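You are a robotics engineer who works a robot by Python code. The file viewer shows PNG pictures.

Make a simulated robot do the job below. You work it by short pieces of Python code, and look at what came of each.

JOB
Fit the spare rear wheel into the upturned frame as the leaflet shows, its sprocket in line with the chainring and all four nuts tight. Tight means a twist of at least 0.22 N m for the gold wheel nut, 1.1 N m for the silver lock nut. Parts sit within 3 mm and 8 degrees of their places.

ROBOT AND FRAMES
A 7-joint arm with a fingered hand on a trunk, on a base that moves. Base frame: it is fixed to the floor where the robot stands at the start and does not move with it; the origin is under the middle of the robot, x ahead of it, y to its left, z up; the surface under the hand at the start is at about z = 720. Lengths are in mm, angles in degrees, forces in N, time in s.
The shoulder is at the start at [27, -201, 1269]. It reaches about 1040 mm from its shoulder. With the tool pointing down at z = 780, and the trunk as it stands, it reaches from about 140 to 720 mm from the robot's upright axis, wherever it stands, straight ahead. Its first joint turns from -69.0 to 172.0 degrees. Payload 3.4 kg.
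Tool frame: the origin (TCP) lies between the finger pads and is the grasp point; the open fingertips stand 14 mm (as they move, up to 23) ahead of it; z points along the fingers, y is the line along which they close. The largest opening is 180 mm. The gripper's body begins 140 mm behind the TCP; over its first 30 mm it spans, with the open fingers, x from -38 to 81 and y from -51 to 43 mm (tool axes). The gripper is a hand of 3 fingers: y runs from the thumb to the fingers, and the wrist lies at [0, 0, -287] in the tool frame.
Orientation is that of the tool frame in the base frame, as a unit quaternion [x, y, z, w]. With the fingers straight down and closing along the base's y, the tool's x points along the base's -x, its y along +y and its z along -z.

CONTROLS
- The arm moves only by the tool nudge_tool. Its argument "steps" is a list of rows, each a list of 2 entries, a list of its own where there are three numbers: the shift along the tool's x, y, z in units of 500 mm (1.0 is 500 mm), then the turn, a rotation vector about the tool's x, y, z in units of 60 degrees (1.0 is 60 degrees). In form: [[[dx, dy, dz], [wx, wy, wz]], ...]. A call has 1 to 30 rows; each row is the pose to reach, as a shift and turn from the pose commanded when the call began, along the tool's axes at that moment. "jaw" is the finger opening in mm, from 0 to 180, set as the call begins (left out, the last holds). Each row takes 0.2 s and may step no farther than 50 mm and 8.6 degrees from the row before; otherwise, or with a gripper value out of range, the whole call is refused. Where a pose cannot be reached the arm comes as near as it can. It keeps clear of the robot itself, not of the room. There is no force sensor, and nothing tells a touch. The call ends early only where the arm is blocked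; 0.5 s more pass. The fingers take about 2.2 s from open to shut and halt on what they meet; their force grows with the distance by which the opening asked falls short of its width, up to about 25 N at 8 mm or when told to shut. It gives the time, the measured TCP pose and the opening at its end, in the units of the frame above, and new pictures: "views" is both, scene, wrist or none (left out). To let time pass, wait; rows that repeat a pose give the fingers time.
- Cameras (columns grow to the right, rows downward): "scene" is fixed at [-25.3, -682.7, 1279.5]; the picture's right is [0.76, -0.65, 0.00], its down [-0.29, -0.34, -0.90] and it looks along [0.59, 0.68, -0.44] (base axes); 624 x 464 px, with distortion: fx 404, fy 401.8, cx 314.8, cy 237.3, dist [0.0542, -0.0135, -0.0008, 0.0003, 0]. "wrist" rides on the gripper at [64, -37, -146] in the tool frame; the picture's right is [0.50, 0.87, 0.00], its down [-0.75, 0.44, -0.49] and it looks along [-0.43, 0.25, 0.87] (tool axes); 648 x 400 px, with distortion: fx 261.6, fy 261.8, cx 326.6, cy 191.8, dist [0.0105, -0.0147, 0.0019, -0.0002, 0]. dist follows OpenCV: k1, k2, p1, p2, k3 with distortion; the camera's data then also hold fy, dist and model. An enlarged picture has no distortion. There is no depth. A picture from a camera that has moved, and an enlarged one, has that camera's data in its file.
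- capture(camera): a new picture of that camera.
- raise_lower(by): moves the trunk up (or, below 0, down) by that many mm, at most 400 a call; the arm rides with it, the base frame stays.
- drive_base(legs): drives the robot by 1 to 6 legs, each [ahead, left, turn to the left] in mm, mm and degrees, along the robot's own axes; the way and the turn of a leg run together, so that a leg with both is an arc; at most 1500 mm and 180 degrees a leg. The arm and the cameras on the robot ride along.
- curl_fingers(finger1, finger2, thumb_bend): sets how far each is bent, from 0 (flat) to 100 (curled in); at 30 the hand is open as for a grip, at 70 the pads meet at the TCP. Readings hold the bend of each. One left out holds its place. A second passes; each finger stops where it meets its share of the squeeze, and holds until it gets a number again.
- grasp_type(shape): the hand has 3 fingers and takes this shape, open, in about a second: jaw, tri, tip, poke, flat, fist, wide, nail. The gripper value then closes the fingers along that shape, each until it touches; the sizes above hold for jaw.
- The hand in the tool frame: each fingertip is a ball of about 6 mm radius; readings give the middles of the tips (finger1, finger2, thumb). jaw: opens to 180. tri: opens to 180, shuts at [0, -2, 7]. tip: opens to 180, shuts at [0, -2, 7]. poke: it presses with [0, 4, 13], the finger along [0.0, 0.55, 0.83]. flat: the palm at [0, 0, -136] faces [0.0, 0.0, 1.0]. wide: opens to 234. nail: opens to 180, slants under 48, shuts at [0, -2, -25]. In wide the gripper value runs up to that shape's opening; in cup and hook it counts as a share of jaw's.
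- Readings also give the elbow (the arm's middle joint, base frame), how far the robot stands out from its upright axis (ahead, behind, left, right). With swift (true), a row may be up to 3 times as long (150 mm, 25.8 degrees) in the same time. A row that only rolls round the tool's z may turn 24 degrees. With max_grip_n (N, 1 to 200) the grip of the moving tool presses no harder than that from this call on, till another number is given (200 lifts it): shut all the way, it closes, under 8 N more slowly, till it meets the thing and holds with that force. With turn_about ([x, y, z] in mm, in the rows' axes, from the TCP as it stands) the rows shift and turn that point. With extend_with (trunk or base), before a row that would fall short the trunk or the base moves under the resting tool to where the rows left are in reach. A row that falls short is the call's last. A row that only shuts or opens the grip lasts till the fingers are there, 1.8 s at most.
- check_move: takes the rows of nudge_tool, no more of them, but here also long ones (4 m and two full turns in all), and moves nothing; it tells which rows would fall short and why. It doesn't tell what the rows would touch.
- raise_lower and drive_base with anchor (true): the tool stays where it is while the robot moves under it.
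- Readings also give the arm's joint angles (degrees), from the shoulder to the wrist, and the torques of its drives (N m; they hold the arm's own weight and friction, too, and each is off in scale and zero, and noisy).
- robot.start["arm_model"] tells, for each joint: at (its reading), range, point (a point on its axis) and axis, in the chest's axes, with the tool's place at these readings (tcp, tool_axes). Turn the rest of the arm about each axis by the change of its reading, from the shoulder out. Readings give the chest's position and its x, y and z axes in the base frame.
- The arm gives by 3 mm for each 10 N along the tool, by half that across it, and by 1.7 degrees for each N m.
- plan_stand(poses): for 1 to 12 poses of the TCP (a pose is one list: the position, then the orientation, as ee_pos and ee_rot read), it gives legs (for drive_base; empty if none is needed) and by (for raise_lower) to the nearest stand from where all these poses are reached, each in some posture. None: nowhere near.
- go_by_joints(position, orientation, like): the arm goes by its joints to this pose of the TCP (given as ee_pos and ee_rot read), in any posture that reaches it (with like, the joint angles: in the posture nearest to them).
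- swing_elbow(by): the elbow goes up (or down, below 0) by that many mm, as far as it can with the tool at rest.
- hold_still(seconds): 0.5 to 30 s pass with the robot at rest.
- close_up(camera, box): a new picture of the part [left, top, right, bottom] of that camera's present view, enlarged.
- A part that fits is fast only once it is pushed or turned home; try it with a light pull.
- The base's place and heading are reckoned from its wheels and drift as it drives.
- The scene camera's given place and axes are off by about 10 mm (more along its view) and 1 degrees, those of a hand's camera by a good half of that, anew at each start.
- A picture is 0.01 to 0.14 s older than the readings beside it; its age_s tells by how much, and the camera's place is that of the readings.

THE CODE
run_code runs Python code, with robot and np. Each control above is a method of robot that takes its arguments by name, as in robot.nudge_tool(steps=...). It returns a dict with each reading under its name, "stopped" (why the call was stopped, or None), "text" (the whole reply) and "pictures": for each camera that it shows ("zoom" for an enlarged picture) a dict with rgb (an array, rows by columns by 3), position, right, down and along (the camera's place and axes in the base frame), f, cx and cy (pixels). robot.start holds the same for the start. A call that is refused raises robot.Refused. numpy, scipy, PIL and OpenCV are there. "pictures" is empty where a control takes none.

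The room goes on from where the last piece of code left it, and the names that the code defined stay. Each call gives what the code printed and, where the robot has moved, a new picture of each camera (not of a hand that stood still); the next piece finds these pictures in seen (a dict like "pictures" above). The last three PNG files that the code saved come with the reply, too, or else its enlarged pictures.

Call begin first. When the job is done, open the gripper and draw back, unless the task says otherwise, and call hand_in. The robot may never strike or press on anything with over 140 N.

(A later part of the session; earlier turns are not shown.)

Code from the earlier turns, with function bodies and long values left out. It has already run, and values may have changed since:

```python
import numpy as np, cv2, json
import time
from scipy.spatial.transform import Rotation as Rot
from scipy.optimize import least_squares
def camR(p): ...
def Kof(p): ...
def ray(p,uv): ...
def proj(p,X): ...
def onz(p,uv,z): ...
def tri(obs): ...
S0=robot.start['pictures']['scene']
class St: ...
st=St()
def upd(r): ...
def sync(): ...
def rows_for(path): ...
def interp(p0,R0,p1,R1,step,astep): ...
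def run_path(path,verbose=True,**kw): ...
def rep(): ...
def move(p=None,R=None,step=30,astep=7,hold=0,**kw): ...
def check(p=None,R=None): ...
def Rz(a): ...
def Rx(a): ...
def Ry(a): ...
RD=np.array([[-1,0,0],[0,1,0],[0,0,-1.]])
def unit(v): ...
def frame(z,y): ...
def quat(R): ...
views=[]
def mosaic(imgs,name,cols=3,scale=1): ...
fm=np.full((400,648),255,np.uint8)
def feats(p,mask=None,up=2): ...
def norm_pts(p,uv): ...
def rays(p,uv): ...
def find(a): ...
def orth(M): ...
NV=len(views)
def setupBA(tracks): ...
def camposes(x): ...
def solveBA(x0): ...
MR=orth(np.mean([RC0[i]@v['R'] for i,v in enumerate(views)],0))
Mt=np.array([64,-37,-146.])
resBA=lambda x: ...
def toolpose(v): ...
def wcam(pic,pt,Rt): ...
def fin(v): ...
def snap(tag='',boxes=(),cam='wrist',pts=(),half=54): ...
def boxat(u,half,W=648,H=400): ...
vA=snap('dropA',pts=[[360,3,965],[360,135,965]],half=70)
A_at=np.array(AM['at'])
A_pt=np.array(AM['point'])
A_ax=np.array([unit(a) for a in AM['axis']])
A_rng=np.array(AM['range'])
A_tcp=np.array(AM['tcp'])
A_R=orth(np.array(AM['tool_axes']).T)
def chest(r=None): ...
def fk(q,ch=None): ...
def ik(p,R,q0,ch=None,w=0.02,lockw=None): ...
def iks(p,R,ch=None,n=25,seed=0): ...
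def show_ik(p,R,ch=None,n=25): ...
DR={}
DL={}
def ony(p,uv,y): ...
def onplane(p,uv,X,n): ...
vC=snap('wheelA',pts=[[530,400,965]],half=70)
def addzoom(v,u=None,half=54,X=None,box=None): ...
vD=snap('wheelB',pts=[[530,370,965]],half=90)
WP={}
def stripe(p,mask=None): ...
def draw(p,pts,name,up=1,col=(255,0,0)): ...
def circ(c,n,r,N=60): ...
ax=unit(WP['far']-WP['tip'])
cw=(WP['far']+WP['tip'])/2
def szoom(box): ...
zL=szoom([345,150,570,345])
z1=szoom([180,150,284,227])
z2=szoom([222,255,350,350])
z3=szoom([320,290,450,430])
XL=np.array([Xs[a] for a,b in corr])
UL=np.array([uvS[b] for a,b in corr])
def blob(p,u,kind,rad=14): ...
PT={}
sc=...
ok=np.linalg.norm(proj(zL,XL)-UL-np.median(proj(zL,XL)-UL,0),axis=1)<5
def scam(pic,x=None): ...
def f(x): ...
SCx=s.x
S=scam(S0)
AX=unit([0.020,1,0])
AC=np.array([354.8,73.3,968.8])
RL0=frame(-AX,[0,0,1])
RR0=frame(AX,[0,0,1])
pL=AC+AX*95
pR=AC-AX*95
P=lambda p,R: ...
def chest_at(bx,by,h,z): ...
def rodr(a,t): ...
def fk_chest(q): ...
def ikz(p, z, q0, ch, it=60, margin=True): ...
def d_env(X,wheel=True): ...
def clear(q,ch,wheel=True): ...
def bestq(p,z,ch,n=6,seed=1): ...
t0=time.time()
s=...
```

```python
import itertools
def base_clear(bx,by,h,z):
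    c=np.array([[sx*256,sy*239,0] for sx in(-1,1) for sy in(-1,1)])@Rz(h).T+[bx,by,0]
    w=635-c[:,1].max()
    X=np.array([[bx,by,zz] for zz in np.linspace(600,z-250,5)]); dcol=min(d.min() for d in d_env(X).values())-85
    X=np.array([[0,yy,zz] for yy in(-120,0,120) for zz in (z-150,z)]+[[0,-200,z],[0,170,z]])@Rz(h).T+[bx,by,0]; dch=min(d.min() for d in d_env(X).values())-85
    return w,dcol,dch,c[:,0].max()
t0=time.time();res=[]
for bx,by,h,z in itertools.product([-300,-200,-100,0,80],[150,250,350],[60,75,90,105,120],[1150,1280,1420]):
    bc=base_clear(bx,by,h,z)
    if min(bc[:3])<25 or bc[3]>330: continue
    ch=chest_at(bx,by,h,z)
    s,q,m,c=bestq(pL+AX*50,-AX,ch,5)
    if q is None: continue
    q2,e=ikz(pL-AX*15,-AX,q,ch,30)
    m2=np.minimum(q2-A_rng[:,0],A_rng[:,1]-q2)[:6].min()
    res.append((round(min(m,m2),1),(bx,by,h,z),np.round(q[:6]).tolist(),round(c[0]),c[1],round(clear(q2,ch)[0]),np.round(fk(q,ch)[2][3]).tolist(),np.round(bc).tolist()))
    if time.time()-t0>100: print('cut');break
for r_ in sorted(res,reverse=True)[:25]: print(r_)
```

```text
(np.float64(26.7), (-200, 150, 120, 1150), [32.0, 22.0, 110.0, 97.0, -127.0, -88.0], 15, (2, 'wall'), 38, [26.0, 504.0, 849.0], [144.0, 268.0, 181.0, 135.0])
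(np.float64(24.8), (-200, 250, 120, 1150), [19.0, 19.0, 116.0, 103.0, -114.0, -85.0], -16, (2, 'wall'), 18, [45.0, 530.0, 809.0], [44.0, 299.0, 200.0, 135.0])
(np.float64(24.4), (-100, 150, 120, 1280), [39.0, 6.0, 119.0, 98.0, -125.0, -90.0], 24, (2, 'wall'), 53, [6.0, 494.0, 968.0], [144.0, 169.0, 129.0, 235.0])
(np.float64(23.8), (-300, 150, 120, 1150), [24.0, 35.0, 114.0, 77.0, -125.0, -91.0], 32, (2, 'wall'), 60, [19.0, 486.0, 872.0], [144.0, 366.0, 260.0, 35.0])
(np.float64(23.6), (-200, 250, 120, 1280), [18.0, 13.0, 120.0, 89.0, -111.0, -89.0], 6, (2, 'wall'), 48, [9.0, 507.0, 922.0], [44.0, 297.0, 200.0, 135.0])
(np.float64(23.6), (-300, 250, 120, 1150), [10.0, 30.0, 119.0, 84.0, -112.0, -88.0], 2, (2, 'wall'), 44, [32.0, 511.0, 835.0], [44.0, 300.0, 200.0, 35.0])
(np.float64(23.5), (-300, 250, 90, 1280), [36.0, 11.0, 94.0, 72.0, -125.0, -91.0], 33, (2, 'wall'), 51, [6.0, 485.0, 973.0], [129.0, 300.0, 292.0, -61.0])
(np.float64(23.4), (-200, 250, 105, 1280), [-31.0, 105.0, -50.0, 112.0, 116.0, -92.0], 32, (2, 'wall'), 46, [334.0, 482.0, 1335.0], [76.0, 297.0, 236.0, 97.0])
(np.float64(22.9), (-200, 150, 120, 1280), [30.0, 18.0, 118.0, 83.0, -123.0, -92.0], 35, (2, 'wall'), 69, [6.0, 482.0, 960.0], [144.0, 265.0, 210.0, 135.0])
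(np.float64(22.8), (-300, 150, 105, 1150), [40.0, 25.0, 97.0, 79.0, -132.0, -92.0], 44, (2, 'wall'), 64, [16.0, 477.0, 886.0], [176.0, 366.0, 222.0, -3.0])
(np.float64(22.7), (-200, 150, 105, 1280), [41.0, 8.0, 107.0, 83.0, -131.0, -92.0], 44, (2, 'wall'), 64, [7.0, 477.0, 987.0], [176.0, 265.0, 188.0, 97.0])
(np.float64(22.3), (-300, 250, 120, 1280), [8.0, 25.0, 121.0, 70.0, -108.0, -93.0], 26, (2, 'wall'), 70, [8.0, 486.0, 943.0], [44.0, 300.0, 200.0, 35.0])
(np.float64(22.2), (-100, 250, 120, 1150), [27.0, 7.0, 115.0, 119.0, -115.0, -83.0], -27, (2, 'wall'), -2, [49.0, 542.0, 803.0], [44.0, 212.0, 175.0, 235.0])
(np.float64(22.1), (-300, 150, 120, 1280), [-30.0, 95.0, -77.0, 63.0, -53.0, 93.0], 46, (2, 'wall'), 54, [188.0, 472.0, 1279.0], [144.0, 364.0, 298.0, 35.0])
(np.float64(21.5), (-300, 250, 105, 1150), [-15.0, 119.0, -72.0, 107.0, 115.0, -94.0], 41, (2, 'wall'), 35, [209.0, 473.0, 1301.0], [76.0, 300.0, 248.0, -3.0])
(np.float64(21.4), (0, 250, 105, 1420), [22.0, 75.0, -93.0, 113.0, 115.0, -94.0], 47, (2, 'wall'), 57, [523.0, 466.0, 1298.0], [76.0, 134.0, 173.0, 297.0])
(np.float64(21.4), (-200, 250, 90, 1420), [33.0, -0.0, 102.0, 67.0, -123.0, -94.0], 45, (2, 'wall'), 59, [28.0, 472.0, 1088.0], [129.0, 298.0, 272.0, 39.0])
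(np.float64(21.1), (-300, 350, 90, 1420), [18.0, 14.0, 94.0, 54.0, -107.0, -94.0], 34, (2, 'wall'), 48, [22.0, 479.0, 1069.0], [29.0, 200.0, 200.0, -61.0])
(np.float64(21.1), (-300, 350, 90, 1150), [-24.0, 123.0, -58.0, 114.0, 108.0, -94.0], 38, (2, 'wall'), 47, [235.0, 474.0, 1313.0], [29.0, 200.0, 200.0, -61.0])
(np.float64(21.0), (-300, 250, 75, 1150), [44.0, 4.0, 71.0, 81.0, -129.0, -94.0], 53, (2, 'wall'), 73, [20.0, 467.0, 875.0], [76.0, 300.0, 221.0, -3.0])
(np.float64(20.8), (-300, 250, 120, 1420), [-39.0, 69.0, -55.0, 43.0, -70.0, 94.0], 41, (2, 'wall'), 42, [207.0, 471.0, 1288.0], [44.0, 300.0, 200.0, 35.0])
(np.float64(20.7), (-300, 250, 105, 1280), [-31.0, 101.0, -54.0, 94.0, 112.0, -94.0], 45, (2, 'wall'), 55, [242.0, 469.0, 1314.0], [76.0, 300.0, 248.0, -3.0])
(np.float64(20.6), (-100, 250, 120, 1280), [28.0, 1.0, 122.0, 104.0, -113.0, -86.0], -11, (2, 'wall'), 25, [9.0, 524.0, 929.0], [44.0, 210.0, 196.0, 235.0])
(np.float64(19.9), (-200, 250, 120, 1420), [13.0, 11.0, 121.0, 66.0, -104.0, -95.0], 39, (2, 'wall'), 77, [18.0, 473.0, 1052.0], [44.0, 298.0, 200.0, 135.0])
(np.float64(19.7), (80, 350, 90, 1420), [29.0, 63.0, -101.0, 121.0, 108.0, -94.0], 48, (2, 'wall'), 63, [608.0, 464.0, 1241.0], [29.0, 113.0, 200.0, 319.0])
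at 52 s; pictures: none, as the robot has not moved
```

```python
DN=np.array([0,0,-1.])
wp=[[544,431,1100],[544,431,1410],[330,431,1410],[330,73,1410],[330,73,1150],[355,73,1128]]
for b in [(-80,230,0,1420),(-80,250,20,1420),(-60,300,0,1420),(-60,250,30,1420),(-60,300,20,1420)]:
    ch=chest_at(*b); print(b,np.round(base_clear(*b)))
    q=np.array([97,30,-80,100,-80,100,0.])
    for p in wp:
        q,e=ikz(np.array(p,float),DN,q,ch,40)
        print('   ',p,np.round(q[:6]),round(e,1),np.round(fk(q,ch)[2][3]))
```

```text
(-80, 230, 0, 1420) [166. 184. 150. 176.]
    [544, 431, 1100] [ 90. -15. -95.  29. -87.  86.] 0.0 [ 312.  160. 1408.]
    [544, 431, 1410] [ 117.  -23. -147.    2.  -12.  110.] 87.4 [ 272.  199. 1548.]
    [330, 431, 1410] [ 132.   -3. -103.   70.  -47.   92.] 0.0 [ 243.   85. 1665.]
    [330, 73, 1410] [ 140.   47. -111.  102.  -56.   98.] 0.0 [ 147. -227. 1628.]
    [330, 73, 1150] [ 108.   53. -108.  117.  -83.   81.] 0.0 [ 198. -255. 1488.]
    [355, 73, 1128] [ 103.   51. -106.  113.  -85.   81.] 0.0 [ 209. -248. 1468.]
(-80, 250, 20, 1420) [ 73. 195. 140. 242.]
    [544, 431, 1100] [ 93.  20. -99.  60. -85.  83.] 0.0 [ 399.  107. 1425.]
    [544, 431, 1410] [ 124.   10. -117.   42.  -54.  101.] 0.0 [ 341.  149. 1613.]
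    [330, 431, 1410] [ 134.   20. -108.   86.  -50.   92.] 0.0 [ 312.   74. 1666.]
    [330, 73, 1410] [ 150.   72. -113.  112.  -60.  113.] 0.0 [ 220. -230. 1542.]
    [330, 73, 1150] [ 108.   85. -105.  129.  -87.   90.] 0.0 [ 205. -262. 1433.]
    [355, 73, 1128] [ 100.   83. -100.  125.  -90.   88.] 0.0 [ 216. -255. 1428.]
(-60, 300, 0, 1420) [ 96. 211.  80. 196.]
    [544, 431, 1100] [ 92.   0. -98.  53. -84.  84.] 0.0 [ 353.  131. 1422.]
    [544, 431, 1410] [ 122.   -9. -115.   31.  -50.  102.] 0.0 [ 298.  189. 1602.]
    [330, 431, 1410] [ 134.    8. -103.   84.  -47.   90.] 0.0 [ 255.   81. 1678.]
    [330, 73, 1410] [ 143.   57. -113.  105.  -58.  103.] 0.0 [ 124. -203. 1599.]
    [330, 73, 1150] [ 109.   65. -108.  121.  -85.   84.] 0.0 [ 151. -234. 1469.]
    [355, 73, 1128] [ 103.   63. -105.  116.  -87.   83.] 0.0 [ 166. -227. 1455.]
(-60, 250, 30, 1420) [ 50. 179. 153. 281.]
    [544, 431, 1100] [ 94.  35. -99.  75. -86.  83.] 0.0 [ 449.   89. 1430.]
    [544, 431, 1410] [ 128.   26. -118.   59.  -57.   99.] 0.0 [ 391.  116. 1624.]
    [330, 431, 1410] [ 136.   30. -109.   95.  -52.   93.] 0.0 [ 367.   77. 1658.]
    [330, 73, 1410] [ 149.   83. -103.  118.  -58.  115.] 99.0 [ 293. -211. 1485.]
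    [330, 73, 1150] [ 96. 102. -91. 137. -88.  93.] 0.0 [ 213. -263. 1417.]
    [355, 73, 1128] [ 83. 100. -83. 133. -90.  87.] 0.0 [ 224. -258. 1431.]
(-60, 300, 20, 1420) [ 23. 211.  90. 262.]
    [544, 431, 1100] [  94.   28. -100.   73.  -85.   83.] 0.0 [ 419.   99. 1431.]
    [544, 431, 1410] [ 127.   20. -117.   57.  -55.   98.] 0.0 [ 360.  132. 1628.]
    [330, 431, 1410] [ 136.   27. -107.   96.  -51.   92.] 0.0 [ 330.   74. 1664.]
    [330, 73, 1410] [ 152.   79. -111.  114.  -62.  115.] 56.5 [ 217. -206. 1505.]
    [330, 73, 1150] [103.  96. -98. 132. -88.  93.] 0.0 [ 161. -241. 1416.]
    [355, 73, 1128] [ 92.  93. -92. 128. -91.  89.] 0.0 [ 176. -236. 1421.]
at 52 s; pictures: none, as the robot has not moved
```

```python
move([330,50,1220],Rz(60)@RD)
move([330,-60,1230],Rz(160)@RD)
def rel_after(f,**kw):
    r=upd(f(**kw)); sync(); print(r['stopped'],r['robot x, y, heading'],r['chest position'],r['stands out']); rep(); return r
rel_after(robot.raise_lower,by=155)
rel_after(robot.drive_base,legs=[[-80,250,0],[0,0,20]])
```

```text
t=55 p [ 328.8   49.8 1219.8] err [-1.2 -0.2 -0.2] werr [-0.1, -0.06, 0.0] open 180.1 q [129.5  20.  -99.5 107.4 -54.2  84.6 112.4]
t=58 p [ 331.1  -57.8 1229.7] err [ 1.1  2.2 -0.3] werr [0.27, 0.19, -0.04] open 180.1 q [115.1  36.  -81.8 114.8 -62.3 101.2  13.2]
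None [-1.0, -3.0, -0.2] [3.4, -4.0, 1437.9] [456.0, 256.0, 239.0, 462.0]
t=60 p [ 331.4  -58.6 1371.2] err [0. 0. 0.] werr [0.0, 0.0, 0.0] open 180.1 q [100.7  32.  -66.5 114.1 -68.4 112.1  18.6]
None [-87.0, 246.4, 19.7] [-78.0, 246.8, 1437.4] [455.0, 288.0, 265.0, 461.0]
t=64 p [ 249.8  302.1 1371.7] err [0. 0. 0.] werr [0.0, 0.0, 0.0] open 180.1 q [100.6  32.7 -66.2 114.3 -68.2 112.5  17.7]
at 64 s; pictures: scene, wrist
```

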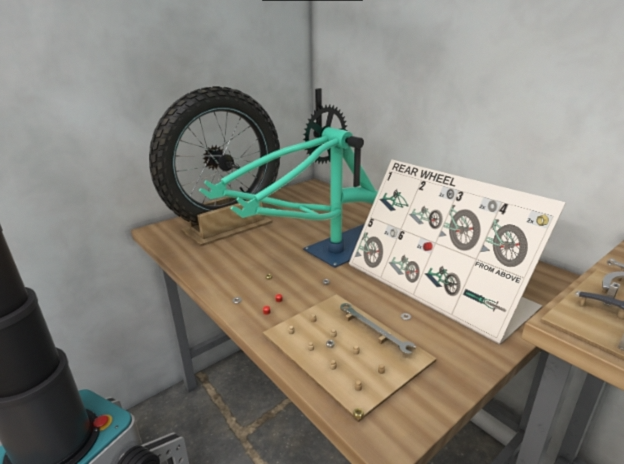

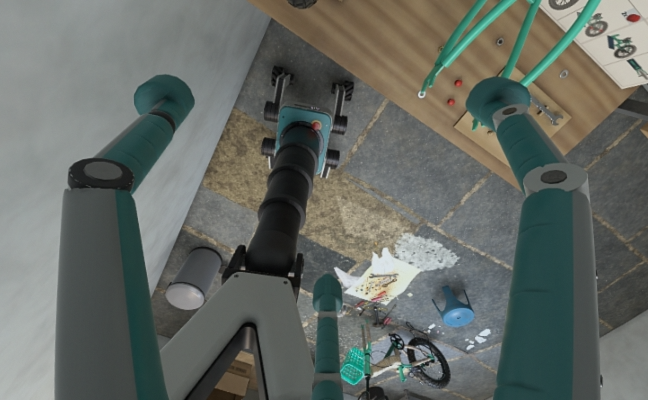

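```python
v=snap('base',boxes=[[240,50,400,190]])
bx,by,h=st.r['robot x, y, heading']
for n,u,z in [('outL',(275,68),60),('outL',(290,72),60),('outR',(352,84),60),('outR',(335,82),60),('whL',(264,110),70),('whR',(348,125),70),('whL2',(261,146),70),('whR2',(340,160),70)]:
    X=onz(v['c'],u,z); print(n,Rz(-h)@(X-[bx,by,0]))
print('bin',onz(v['c'],(207,258),0),onz(v['c'],(185,295),350),'stool',onz(v['c'],(445,295),0))
print(seen['scene']['position'],seen['scene']['along'])
RW=frame(DN,-unit([0.023,1,0]))
move([544,431,1290],RW,hold=2)
print(st.r['elbow'])
vE=snap('overwheel',pts=[[544,480,941]],half=70)
```

```text
outL [249.5 199.5  60. ]
outL [245.1 122.8  60. ]
outR [ 248.1 -200.5   60. ]
outR [ 241.2 -111.8   60. ]
whL [ 32.9 238.3  70. ]
whR [  38.  -226.8   70. ]
whL2 [-175.6  241.6   70. ]
whR2 [-175.4 -227.    70. ]
bin [-1427.8   417.4     0. ] [-1423.    423.6   350. ] stool [ -799.5 -1470.6     0. ]
[ -25.3 -682.7 1279.5] [ 0.6  0.7 -0.4]
t=68 p [ 542.9  433.8 1291.7] err [-1.1  2.8  1.7] werr [-0.23, 0.12, -0.06] open 180.1 q [102.1  15.9 -89.8  53.1 -83.   99.8 -31.1]
[377.2, 120.9, 1516.0]
at 69 s; pictures: scene, wrist, 110_zoom.png, 113_zoom.png
```

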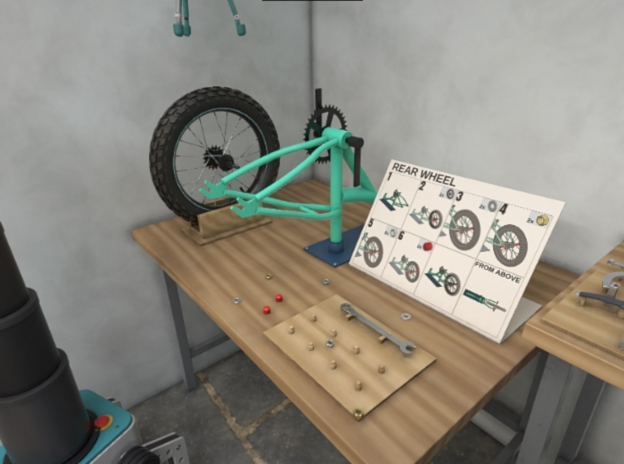

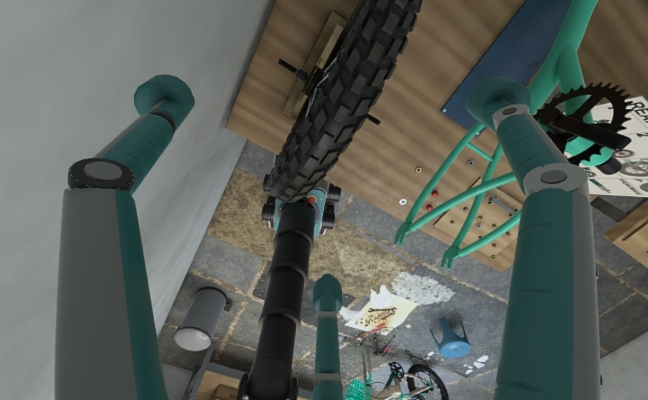

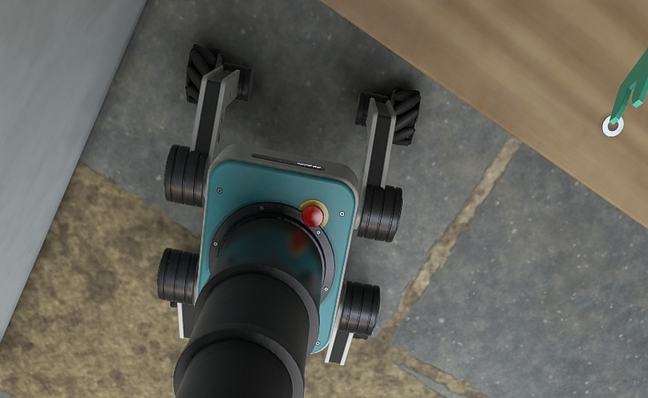

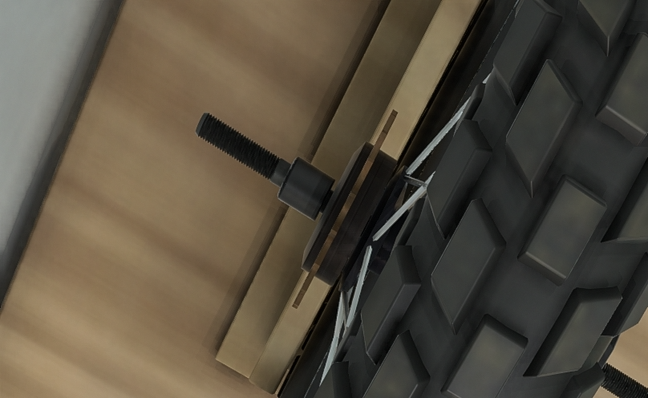

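```python
z1=addzoom(vE,X=[345,80,975],half=54)
z2=addzoom(vE,X=[542,340,941],half=54)
print(proj(z1,[DL['loTipO'],DL['upTipO'],DR['loTipO'],DR['upTipO'],PT['washB'],PT['cap1']]),proj(z2,[WP['tip'],WP['collar']]),proj(vE['zc'][0],[WP['far']]))
```

```text
[[ 168.8  158.7]
 [ 214.2  159. ]
 [ 450.4  295.4]
 [ 505.9  301. ]
 [ 221.5 -100.9]
 [ 413.8 -149.9]] [[358.2 222.7]
 [267.5 172.9]] [192.2 113.5]
at 69 s; pictures: 115_zoom.png, 116_zoom.png
```

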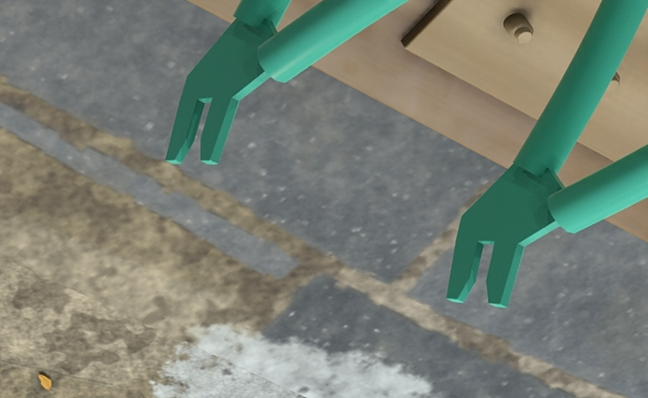

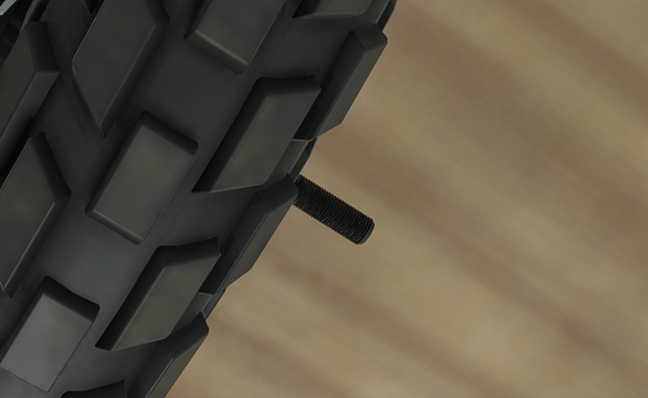

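```python
TR=np.eye(3); Tt=np.zeros(3)   # world = TR@reading+Tt
def upd(r):
    if 'ee_pos' in r:
        st.p=TR@np.array(r['ee_pos'],float)+Tt; st.R=TR@Rot.from_quat(r['ee_rot']).as_matrix(); st.r=r
        st.q=np.array(r['joint angles'])
    return r
def chest(r=None):
    r=st.r if r is None else r
    return TR@np.array(r['chest position'])+Tt,TR@orth(np.array(r['chest axes']).T)
def toolpose(v):
    Rt=TR@orth(camR(v['pic'])).T@MR
    pt=0.5*v['p']+0.5*(TR@v['pic']['position']+Tt-Rt@Mt)
    return pt,Rt
def shiftcam(c,R,t):
    q=dict(c); q['position']=R@c['position']+t; q['right'],q['down'],q['along']=camR(c)@R.T; return q
def fitdrift(obs,piv=None,syaw=1.0,sz=0.5):
    piv=np.mean([X for c,u,X in obs],0) if piv is None else piv
    def T(x): R=Rz(x[2]); return R,piv-R@piv+[x[0],x[1],x[3]]
    def f(x): return np.r_[np.ravel([(proj(shiftcam(c,*T(x)),X)-u)*np.linalg.norm(X-c['position'])/c['f']/0.4 for c,u,X in obs]),x[2]/syaw,x[3]/sz]
    s=least_squares(f,np.zeros(4)); print('drift',np.round(s.x,2).tolist(),'res mm',np.round(s.fun[:-2]*0.4,1))
    return T(s.x)
def applydrift(R,t,vs=()):
    global TR,Tt
    TR=R@TR; Tt=R@Tt+t
    st.cp=R@st.cp+t; st.cR=R@st.cR; upd(st.r)
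    for v in vs:
        v['p']=R@v['p']+t; v['tp']=R@v['tp']+t; v['tR']=R@v['tR']; v['cp']=R@v['cp']+t; v['cR']=R@v['cR']
        v['c']=shiftcam(v['c'],R,t); v['zc']=[shiftcam(z,R,t) for z in v['zc']]
Y4=AX*4
obs=[(z1,(447,298),DR['loTipO']+Y4),(z1,(166,160),DL['loTipO']+Y4),(z1,(481,241),DR['slotL']+Y4),(z1,(199,98),np.array([356.3,142.6,963.6])+Y4),(z2,(367,232),WP['tip']),(vE['zc'][0],(201,124),WP['far'])]
R_,t_=fitdrift(obs,sz=1.5)
applydrift(R_,t_,[vE]); rep()
z0=vE['zc'][0]
for u in [(201,124),(291,179),(322,198),(346,209)]:
    X=onz(z0,u,940.5); print(X,(X-cw)@ax)
```

```text
drift [1.49, 4.13, 0.02, 0.25] res mm [ 0.4 -0.3  0.3  0.4 -0.8 -0.5  0.3  0.7 -0.2  0.3  0.  -0.4]
t=68 p [ 544.3  438.  1292. ] err [-1.1  2.8  1.7] werr [-0.23, 0.12, -0.06] open 180.1 q [102.1  15.9 -89.8  53.1 -83.   99.8 -31.1]
[546.3 535.6 940.5] 104.56582937113599
[545.8 497.9 940.5] 66.90352158206005
[545.6 484.5 940.5] 53.560320959072435
[546.6 474.7 940.5] 43.7337976385834
at 69 s; pictures: none, as the robot has not moved
```

```python
def goto(p=None,R=None,tol=0.6,n=2,**kw):
    # move, then correct the command by the measured error (free air only)
    p=st.p.copy() if p is None else np.array(p,float); R=st.cR if R is None else R
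    kw.setdefault('verbose',False)
    move(p+(st.cp-st.p),R,hold=1,**kw)
    for i in range(n):
        pm=meas()[0]; e=p-pm
        if np.linalg.norm(e)<tol: break
        move(st.cp+e,R,hold=1,verbose=False)
    rep()
def meas():
    v=dict(p=st.p,pic=robot.capture(camera='wrist')['pictures']['wrist']); return toolpose(v)
def sview(X,half=52):
    u=proj(scam(S0),X); return scam(szoom(boxat(u,half,624,464)))
goto([544,431,1215],RW)
ims=[]
for j in [110,60,30]:
    move(jaw=j,hold=5,verbose=False); print(j,st.r['opening'],st.r['bend'],st.r['fingertips'])
    ims.append(sview(st.p+[0,0,20],70)['rgb'])
mosaic(ims,'m.png',3,0.8)
```

```text
t=72 p [ 546.   428.9 1215.6] err [ 1.2 -2.1  0.1] werr [0.0, 0.11, 0.08] open 180.1 q [ 96.8  18.1 -92.3  57.8 -84.6  93.3 -29.3]
110 110.9 [46.0, 46.0, 46.0] [[52.2, 31.5, 8.4], [-53.1, 31.2, 8.2], [0.6, -61.4, 5.9]]
60 58.8 [57.0, 57.0, 57.0] [[31.6, 17.8, 6.2], [-30.5, 18.6, 7.3], [0.3, -36.2, 7.9]]
30 29.3 [63.0, 63.0, 63.0] [[18.5, 10.8, 6.1], [-18.0, 10.9, 7.8], [0.2, -20.9, 7.0]]
at 79 s; pictures: scene, wrist, m.png
```

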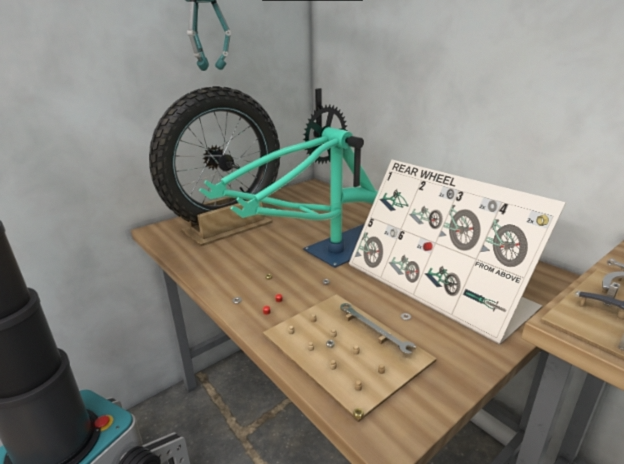

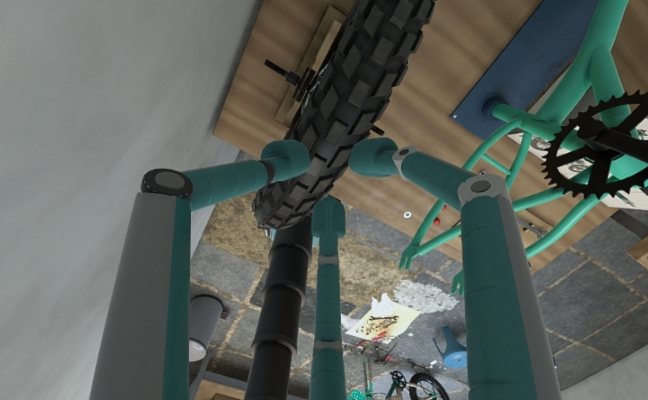

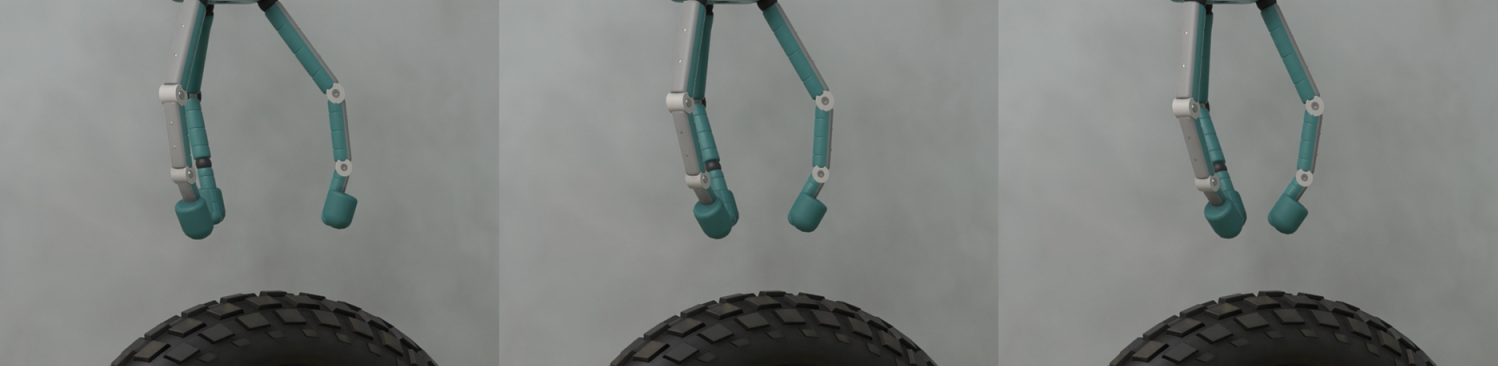

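```python
move(jaw=175,hold=6,verbose=False)
goto([544,422,1170],RW)
goto([544,422,1100],RW,step=15)
tq0=np.array(st.r['joint torques'])
a=sview([544,431,1130],60)['rgb']
move(jaw=80,hold=4); print(st.r['fingertips'])
b=sview([544,431,1130],60)['rgb']
mosaic([a,b],'m.png',2)
```

```text
t=84 p [ 543.2  422.1 1171.5] err [-1.5 -2.6  1.8] werr [0.0, 0.11, 0.08] open 175.7 q [ 93.4  19.5 -93.3  60.  -86.3  89.8 -28.6]
t=86 p [ 544.2  421.3 1100.8] err [ 0.9 -0.4  0.2] werr [0.0, 0.11, 0.08] open 175.7 q [ 88.1  19.5 -94.8  60.  -88.9  84.5 -28.4]
t=89 p [ 544.3  421.3 1100.8] err [ 1.  -0.4  0.2] werr [0.0, 0.11, 0.08] open 80.0 q [ 88.1  19.5 -94.8  60.  -88.9  84.5 -28.5]
[[40.5, 23.0, 7.0], [-40.0, 23.3, 6.7], [-0.1, -46.1, 6.2]]
at 89 s; pictures: scene, wrist, m.png
```

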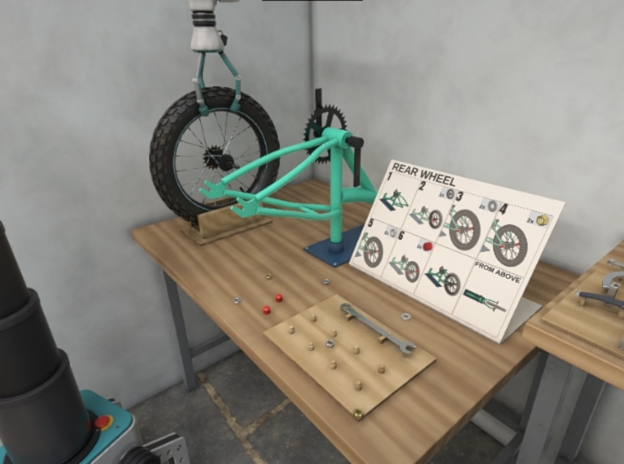

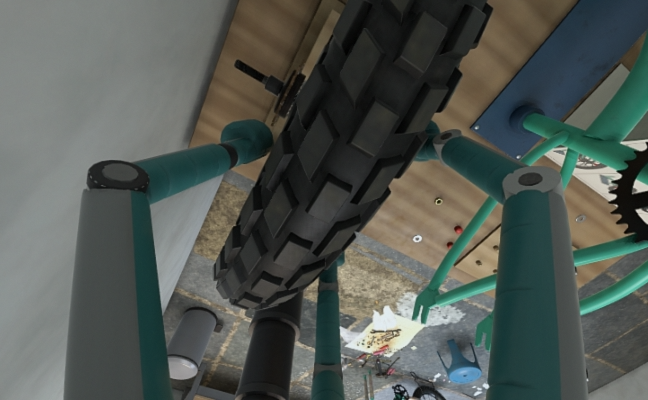

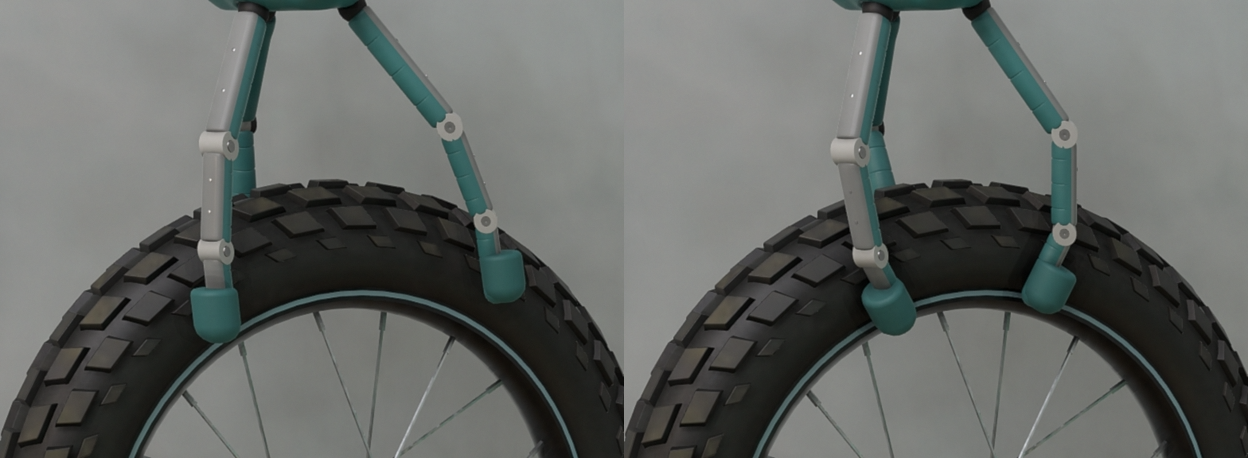

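```python
move(jaw=0,hold=6); print(st.r['fingertips'],st.r['bend'],st.r['joint torques'],tq0)
a=sview([544,431,1130],60)['rgb']
move(st.cp+[0,0,25],step=5,hold=2); print(st.r['fingertips'],st.r['joint torques'])
b=sview([544,431,1150],60)['rgb']
c=sview([544,431,780],60)['rgb']
mosaic([a,b,c],'m.png',3,0.8)
```

```text
t=92 p [ 544.4  421.1 1100.4] err [ 1.1 -0.6 -0.2] werr [0.0, 0.11, 0.08] open 44.6 q [ 88.1  19.5 -94.8  60.  -88.9  84.4 -28.5]
[[15.7, 11.5, 8.3], [-16.7, 10.9, 7.3], [0.5, -40.4, 7.5]] [64.0, 64.0, 56.0] [27.32, -2.82, 8.57, -2.96, 0.78, -0.32, 0.32] [27.3 -2.   8.3 -2.7  0.7 -0.1  0.4]
t=94 p [ 544.8  422.3 1127.1] err [1.5 0.6 1.5] werr [-0.46, 0.12, -0.27] open 44.6 q [ 90.3  19.6 -94.3  60.7 -88.2  87.1 -27.7]
[[6.1, 9.9, 4.2], [-2.5, 8.3, 5.6], [0.0, -45.2, 6.3]] [38.25, -2.6, 15.69, -3.57, 2.18, -0.49, 0.2]
at 94 s; pictures: scene, wrist, m.png
```

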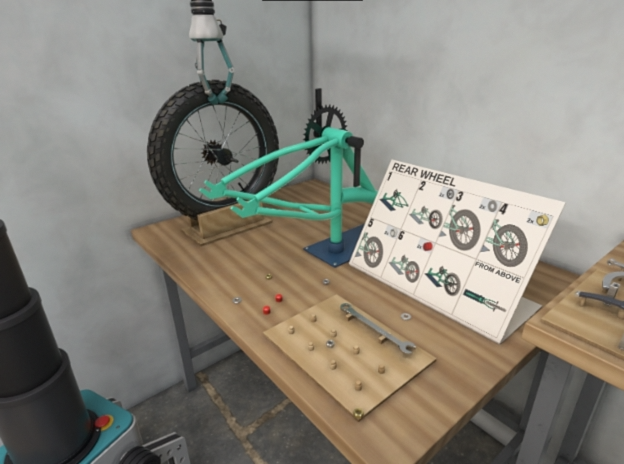

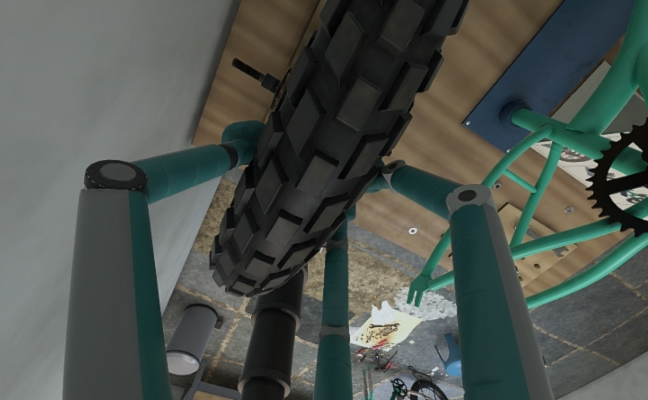

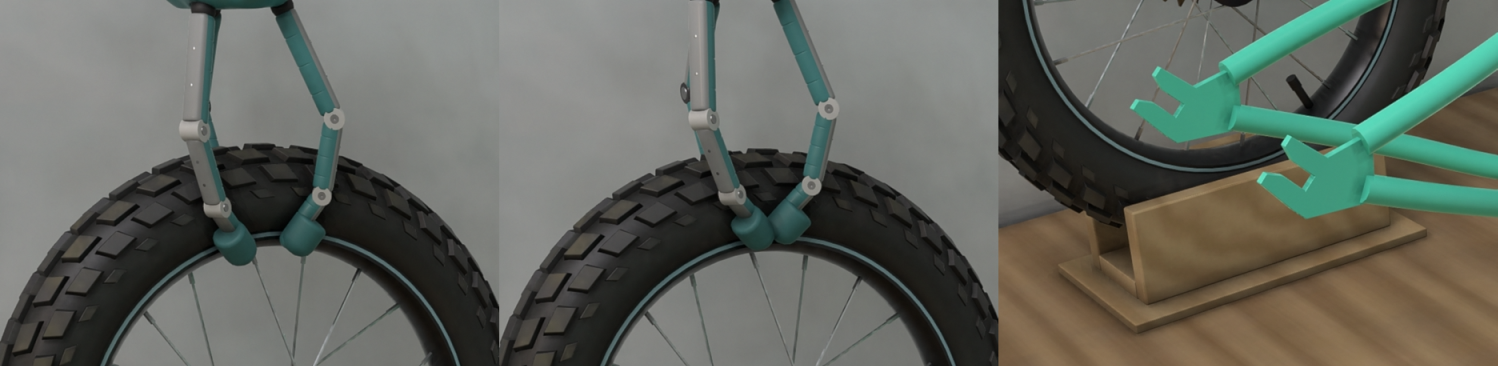

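```python
ims=[]
for k in range(3):
    v=snap('hold',boxes=[[205,40,313,107]]); ims.append(v['zc'][0]['rgb']); print(st.r['fingertips'],st.r['opening'],st.r['joint torques'])
    upd(robot.hold_still(seconds=6))
mosaic(ims,'m.png',3,0.8)
g=[cv2.cvtColor(i,cv2.COLOR_RGB2GRAY).astype(np.float32) for i in ims]
for k in (1,2):
    r_=cv2.matchTemplate(g[k],g[0][90:300,140:440],cv2.TM_CCOEFF_NORMED); print(cv2.minMaxLoc(r_)[1::2])
```

```text
[[6.1, 9.9, 4.2], [-2.5, 8.3, 5.6], [0.0, -45.2, 6.3]] 44.6 [38.25, -2.6, 15.69, -3.57, 2.18, -0.49, 0.2]
[[6.1, 9.9, 4.2], [-2.5, 8.3, 5.6], [0.0, -45.2, 6.3]] 44.6 [37.65, -2.32, 15.4, -3.11, 2.06, -0.46, 0.25]
[[6.1, 9.9, 4.2], [-2.5, 8.3, 5.6], [0.0, -45.2, 6.3]] 44.6 [37.61, -2.14, 15.33, -3.17, 2.05, -0.45, 0.26]
(0.9994621276855469, (140, 90))
(0.9994544386863708, (140, 90))
at 112 s; pictures: scene, wrist, m.png
```

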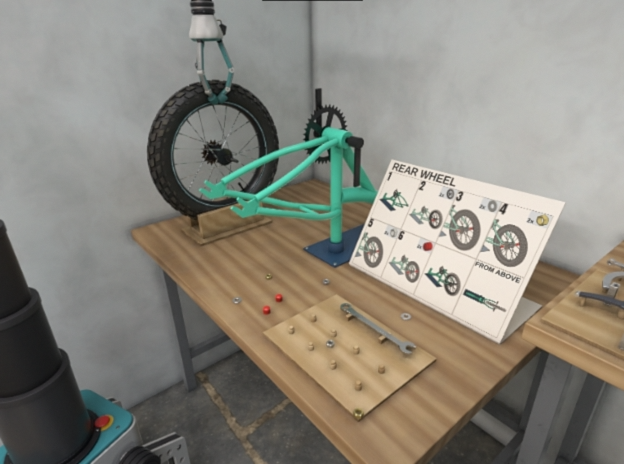

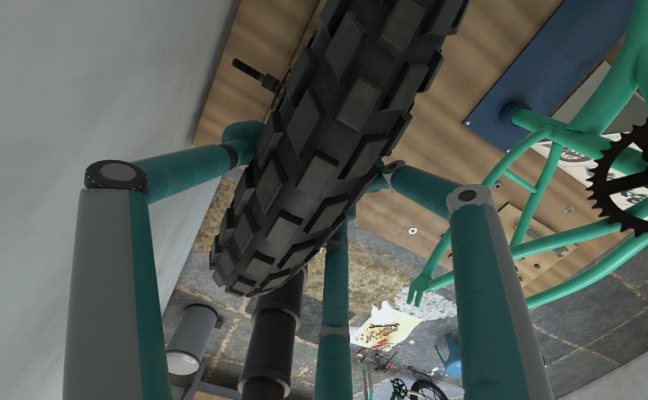

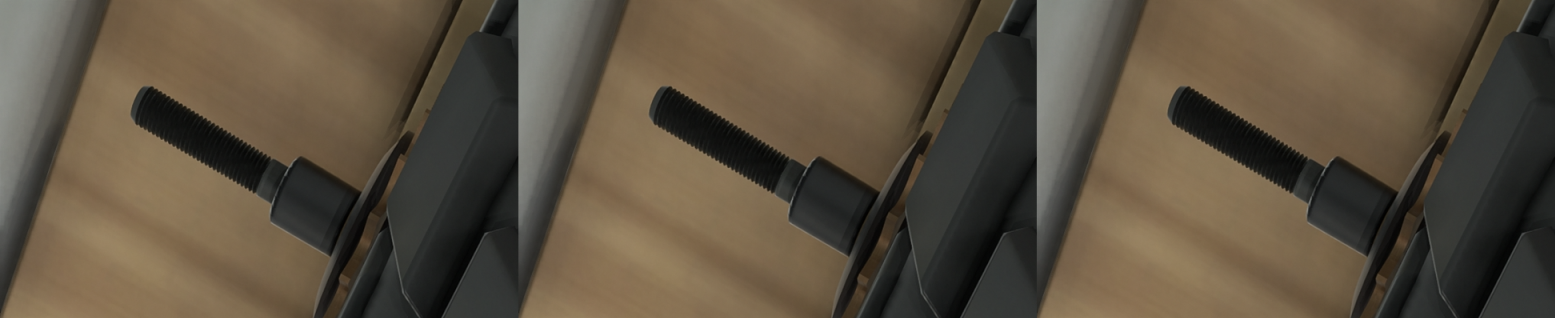

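```python
def smooth(p,R=None,vmax=12,amax=3,hold=2,**kw):
    p=np.array(p,float); R=st.cR if R is None else R
    w=Rot.from_matrix(st.cR.T@R).as_rotvec(); L=np.linalg.norm(p-st.cp)
    n=int(max(2,np.ceil(1.57*L/vmax),np.ceil(1.57*np.degrees(np.linalg.norm(w))/amax)))
    s=(1-np.cos(np.pi*np.arange(1,n+1)/n))/2
    path=[(st.cp+(p-st.cp)*a,st.cR@Rot.from_rotvec(w*a).as_matrix()) for a in s]
    return run_path(path+[path[-1]]*hold,**kw)
move(st.cp+[0,0,20],step=20,hold=2); print(st.r['fingertips'],st.r['opening'])
v=snap('hold',boxes=[[205,40,313,107]]); ims=[v['zc'][0]['rgb']]
smooth(st.cp+[0,0,45],vmax=8); print(st.r['fingertips'],st.r['opening'])
for k in range(2):
    v=snap('hold',boxes=[[205,40,313,107]]); ims.append(v['zc'][0]['rgb']); upd(robot.hold_still(seconds=2))
mosaic(ims,'m.png',3,0.8)
```

```text
t=113 p [ 544.4  421.3 1144.7] err [ 1.1 -0.4 -0.9] werr [-0.46, 0.23, -0.38] open 43.9 q [ 91.6  19.7 -93.7  60.9 -87.5  88.4 -27.6]
[[6.1, 9.9, 4.2], [-0.8, 9.4, 6.0], [0.0, -45.2, 6.3]] 43.9
t=116 p [ 541.8  420.7 1191.7] err [-1.5 -1.   1.1] werr [0.23, 0.11, -0.27] open 43.7 q [ 94.9  20.4 -92.1  61.8 -86.   91.6 -27.4]
[[6.1, 9.9, 4.2], [-0.8, 9.4, 6.0], [-0.5, -44.7, 6.2]] 43.7
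at 120 s; pictures: scene, wrist, m.png
```

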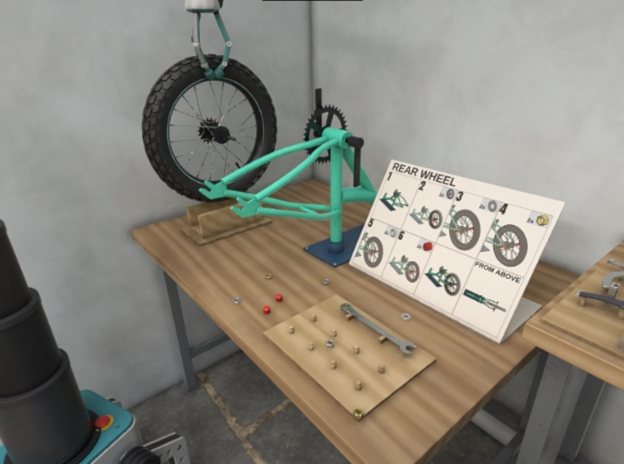

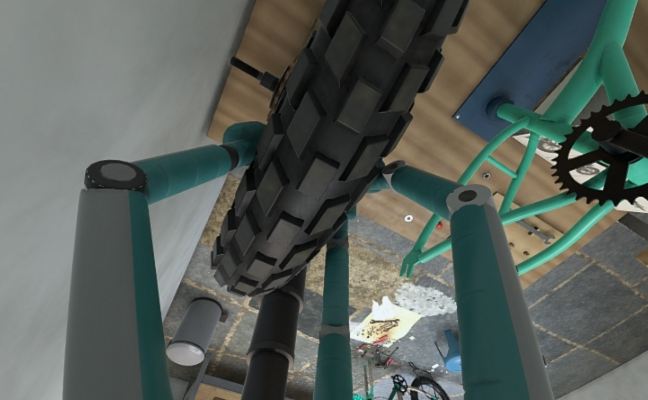

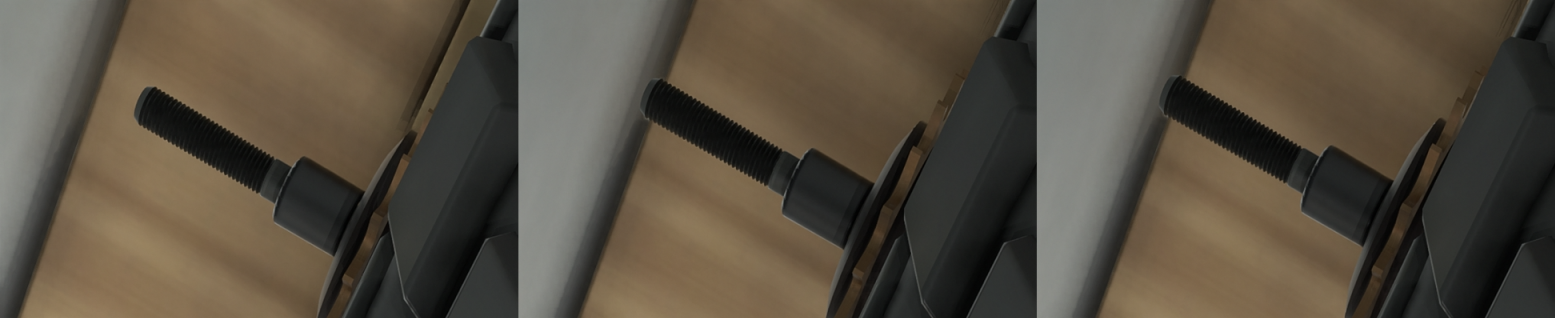

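```python
print(check([400,421,1420]))
smooth([400,421,1420],vmax=12); print(st.r['fingertips'],st.r['opening'],st.r['elbow'])
print(check([370,61,1420]))
```

```text
every row is in reach
fingertips at the last pose, as now bent (base frame): [[405.0, 405.0, 1416.0], [398.0, 406.0, 1414.0], [400.0, 459.0, 1414.0]]
t=128 p [ 400.1  420.5 1422.7] err [ 0.1 -0.5  2.7] werr [0.23, 0.11, -0.27] open 42.7 q [117.8  20.5 -91.1  75.5 -66.8 104.3 -11.1]
[[4.9, 11.4, 4.1], [-0.8, 7.0, 5.4], [-0.5, -44.7, 6.2]] 42.7 [348.7, 75.9, 1610.4]
every row is in reach
fingertips at the last pose, as now bent (base frame): [[373.0, 44.0, 1416.0], [367.0, 48.0, 1414.0], [369.0, 99.0, 1414.0]]
at 128 s; pictures: scene, wrist
```

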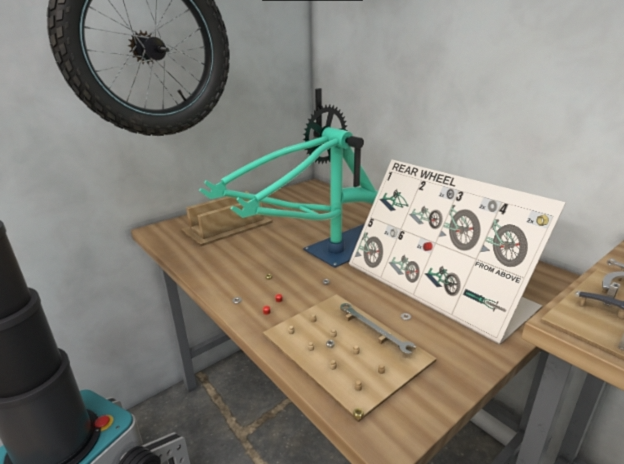

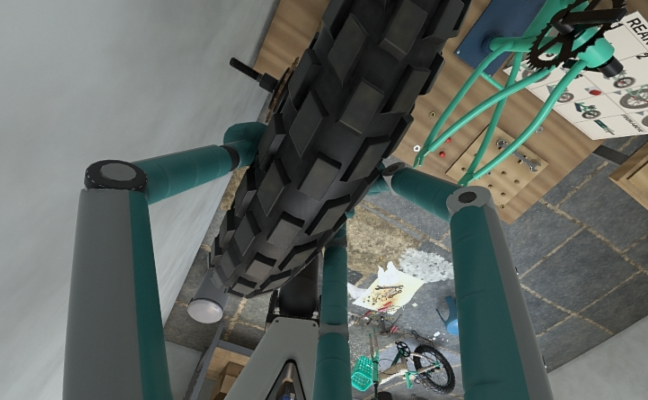

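```python
smooth([350,61,1420],vmax=14); print(st.r['fingertips'],st.r['opening'],st.r['elbow'])
```

```text
t=138 p [ 349.9   59.5 1419.6] err [-0.1 -1.5 -0.4] werr [0.12, 0.11, -0.15] open 41.9 q [ 138.4   71.1 -103.4  109.7  -63.6  115.   -26.2]
[[1.8, 11.5, 3.0], [-0.7, 5.6, 6.3], [-0.5, -44.7, 6.2]] 41.9 [226.7, -234.7, 1545.8]
at 138 s; pictures: scene, wrist
```

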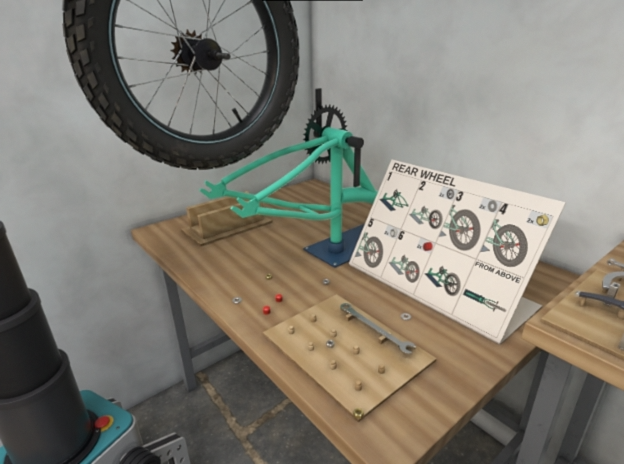

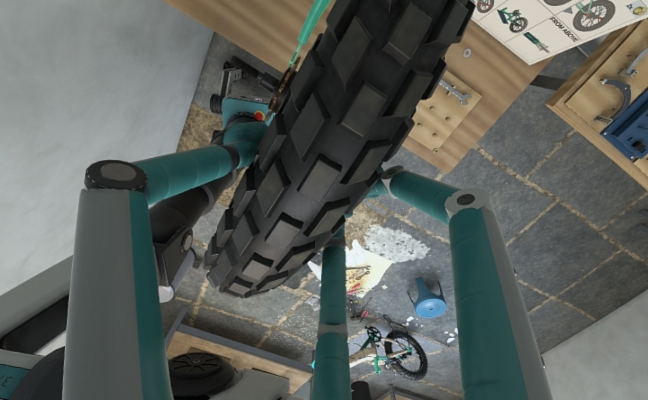

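```python
def stripe_pts(p,c,n,r=151,off=-17,win=8):
    # ridge points of the pale blue rim stripe near a predicted circle
    im=p['rgb'].astype(np.float32); g=cv2.GaussianBlur(im[...,2]+im[...,1]-2*im[...,0]*0.8,(0,0),0.7)
    C=np.array(c)+unit(n)*off; P_=circ(C,n,r,120); U=proj(p,P_); U2=proj(p,C+(P_-C)*1.02); out=[]
    for u,u2 in zip(U,U2):
        d=unit(u2-u); s=np.arange(-win,win+.01,0.25); xy=u+s[:,None]*d
        if xy.min()<2 or xy[:,0].max()>im.shape[1]-3 or xy[:,1].max()>im.shape[0]-3: continue
        val=cv2.remap(g,xy[None,:,0].astype(np.float32),xy[None,:,1].astype(np.float32),cv2.INTER_LINEAR)[0]
        col=cv2.remap(im,xy[None,:,0].astype(np.float32),xy[None,:,1].astype(np.float32),cv2.INTER_LINEAR)[0]
        if (col[:,1]-col[:,2]).max()>18 and (col[:,1]-col[:,0]).max()>35: continue
        k=val.argmax()
        if val[k]-np.median(val)<14 or k<3 or k>len(s)-4: continue
        w=np.maximum(val-(val[k]+np.median(val))/2,0)*(np.abs(s-s[k])<3); out.append((xy*w[:,None]).sum(0)/w.sum())
    return np.array(out)
def circ_res(p,U,C,n,r):
    o=p['position'];V=rays(p,U);X=o+V*(((C-o)@n)/(V@n))[:,None]; return np.linalg.norm(X-C,axis=1)-r
Sc=scam(S0)
U1=stripe_pts(vC['c'],cw,ax,win=5);U2=stripe_pts(Sc,cw,ax,win=4);U3=stripe_pts(vD['c'],cw,ax,win=4)
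print(len(U1),len(U2),len(U3))
def f(x):
    n=unit([x[3],1,x[4]]);C=x[:3]
    return np.r_[circ_res(vC['c'],U1,C,n,x[5]),circ_res(Sc,U2,C,n,x[5])*0.7,circ_res(vD['c'],U3,C,n,x[5])*0.5]
s=least_squares(f,np.r_[cw-ax*17,0.02,0,151],loss='cauchy',f_scale=0.5); print(np.round(s.x,3).tolist(),np.median(np.abs(s.fun)),(s.x[:3]-cw)@ax)
v=snap('hold',boxes=[[205,40,313,107]])
zs=sview([345,40,1250],52)
```

```text
75 26 30
[543.63, 409.942, 941.107, 0.021, -0.004, 155.085] 0.09419353211339399 -21.07171460794688
at 138 s; pictures: 180_zoom.png, 181_zoom.png
```

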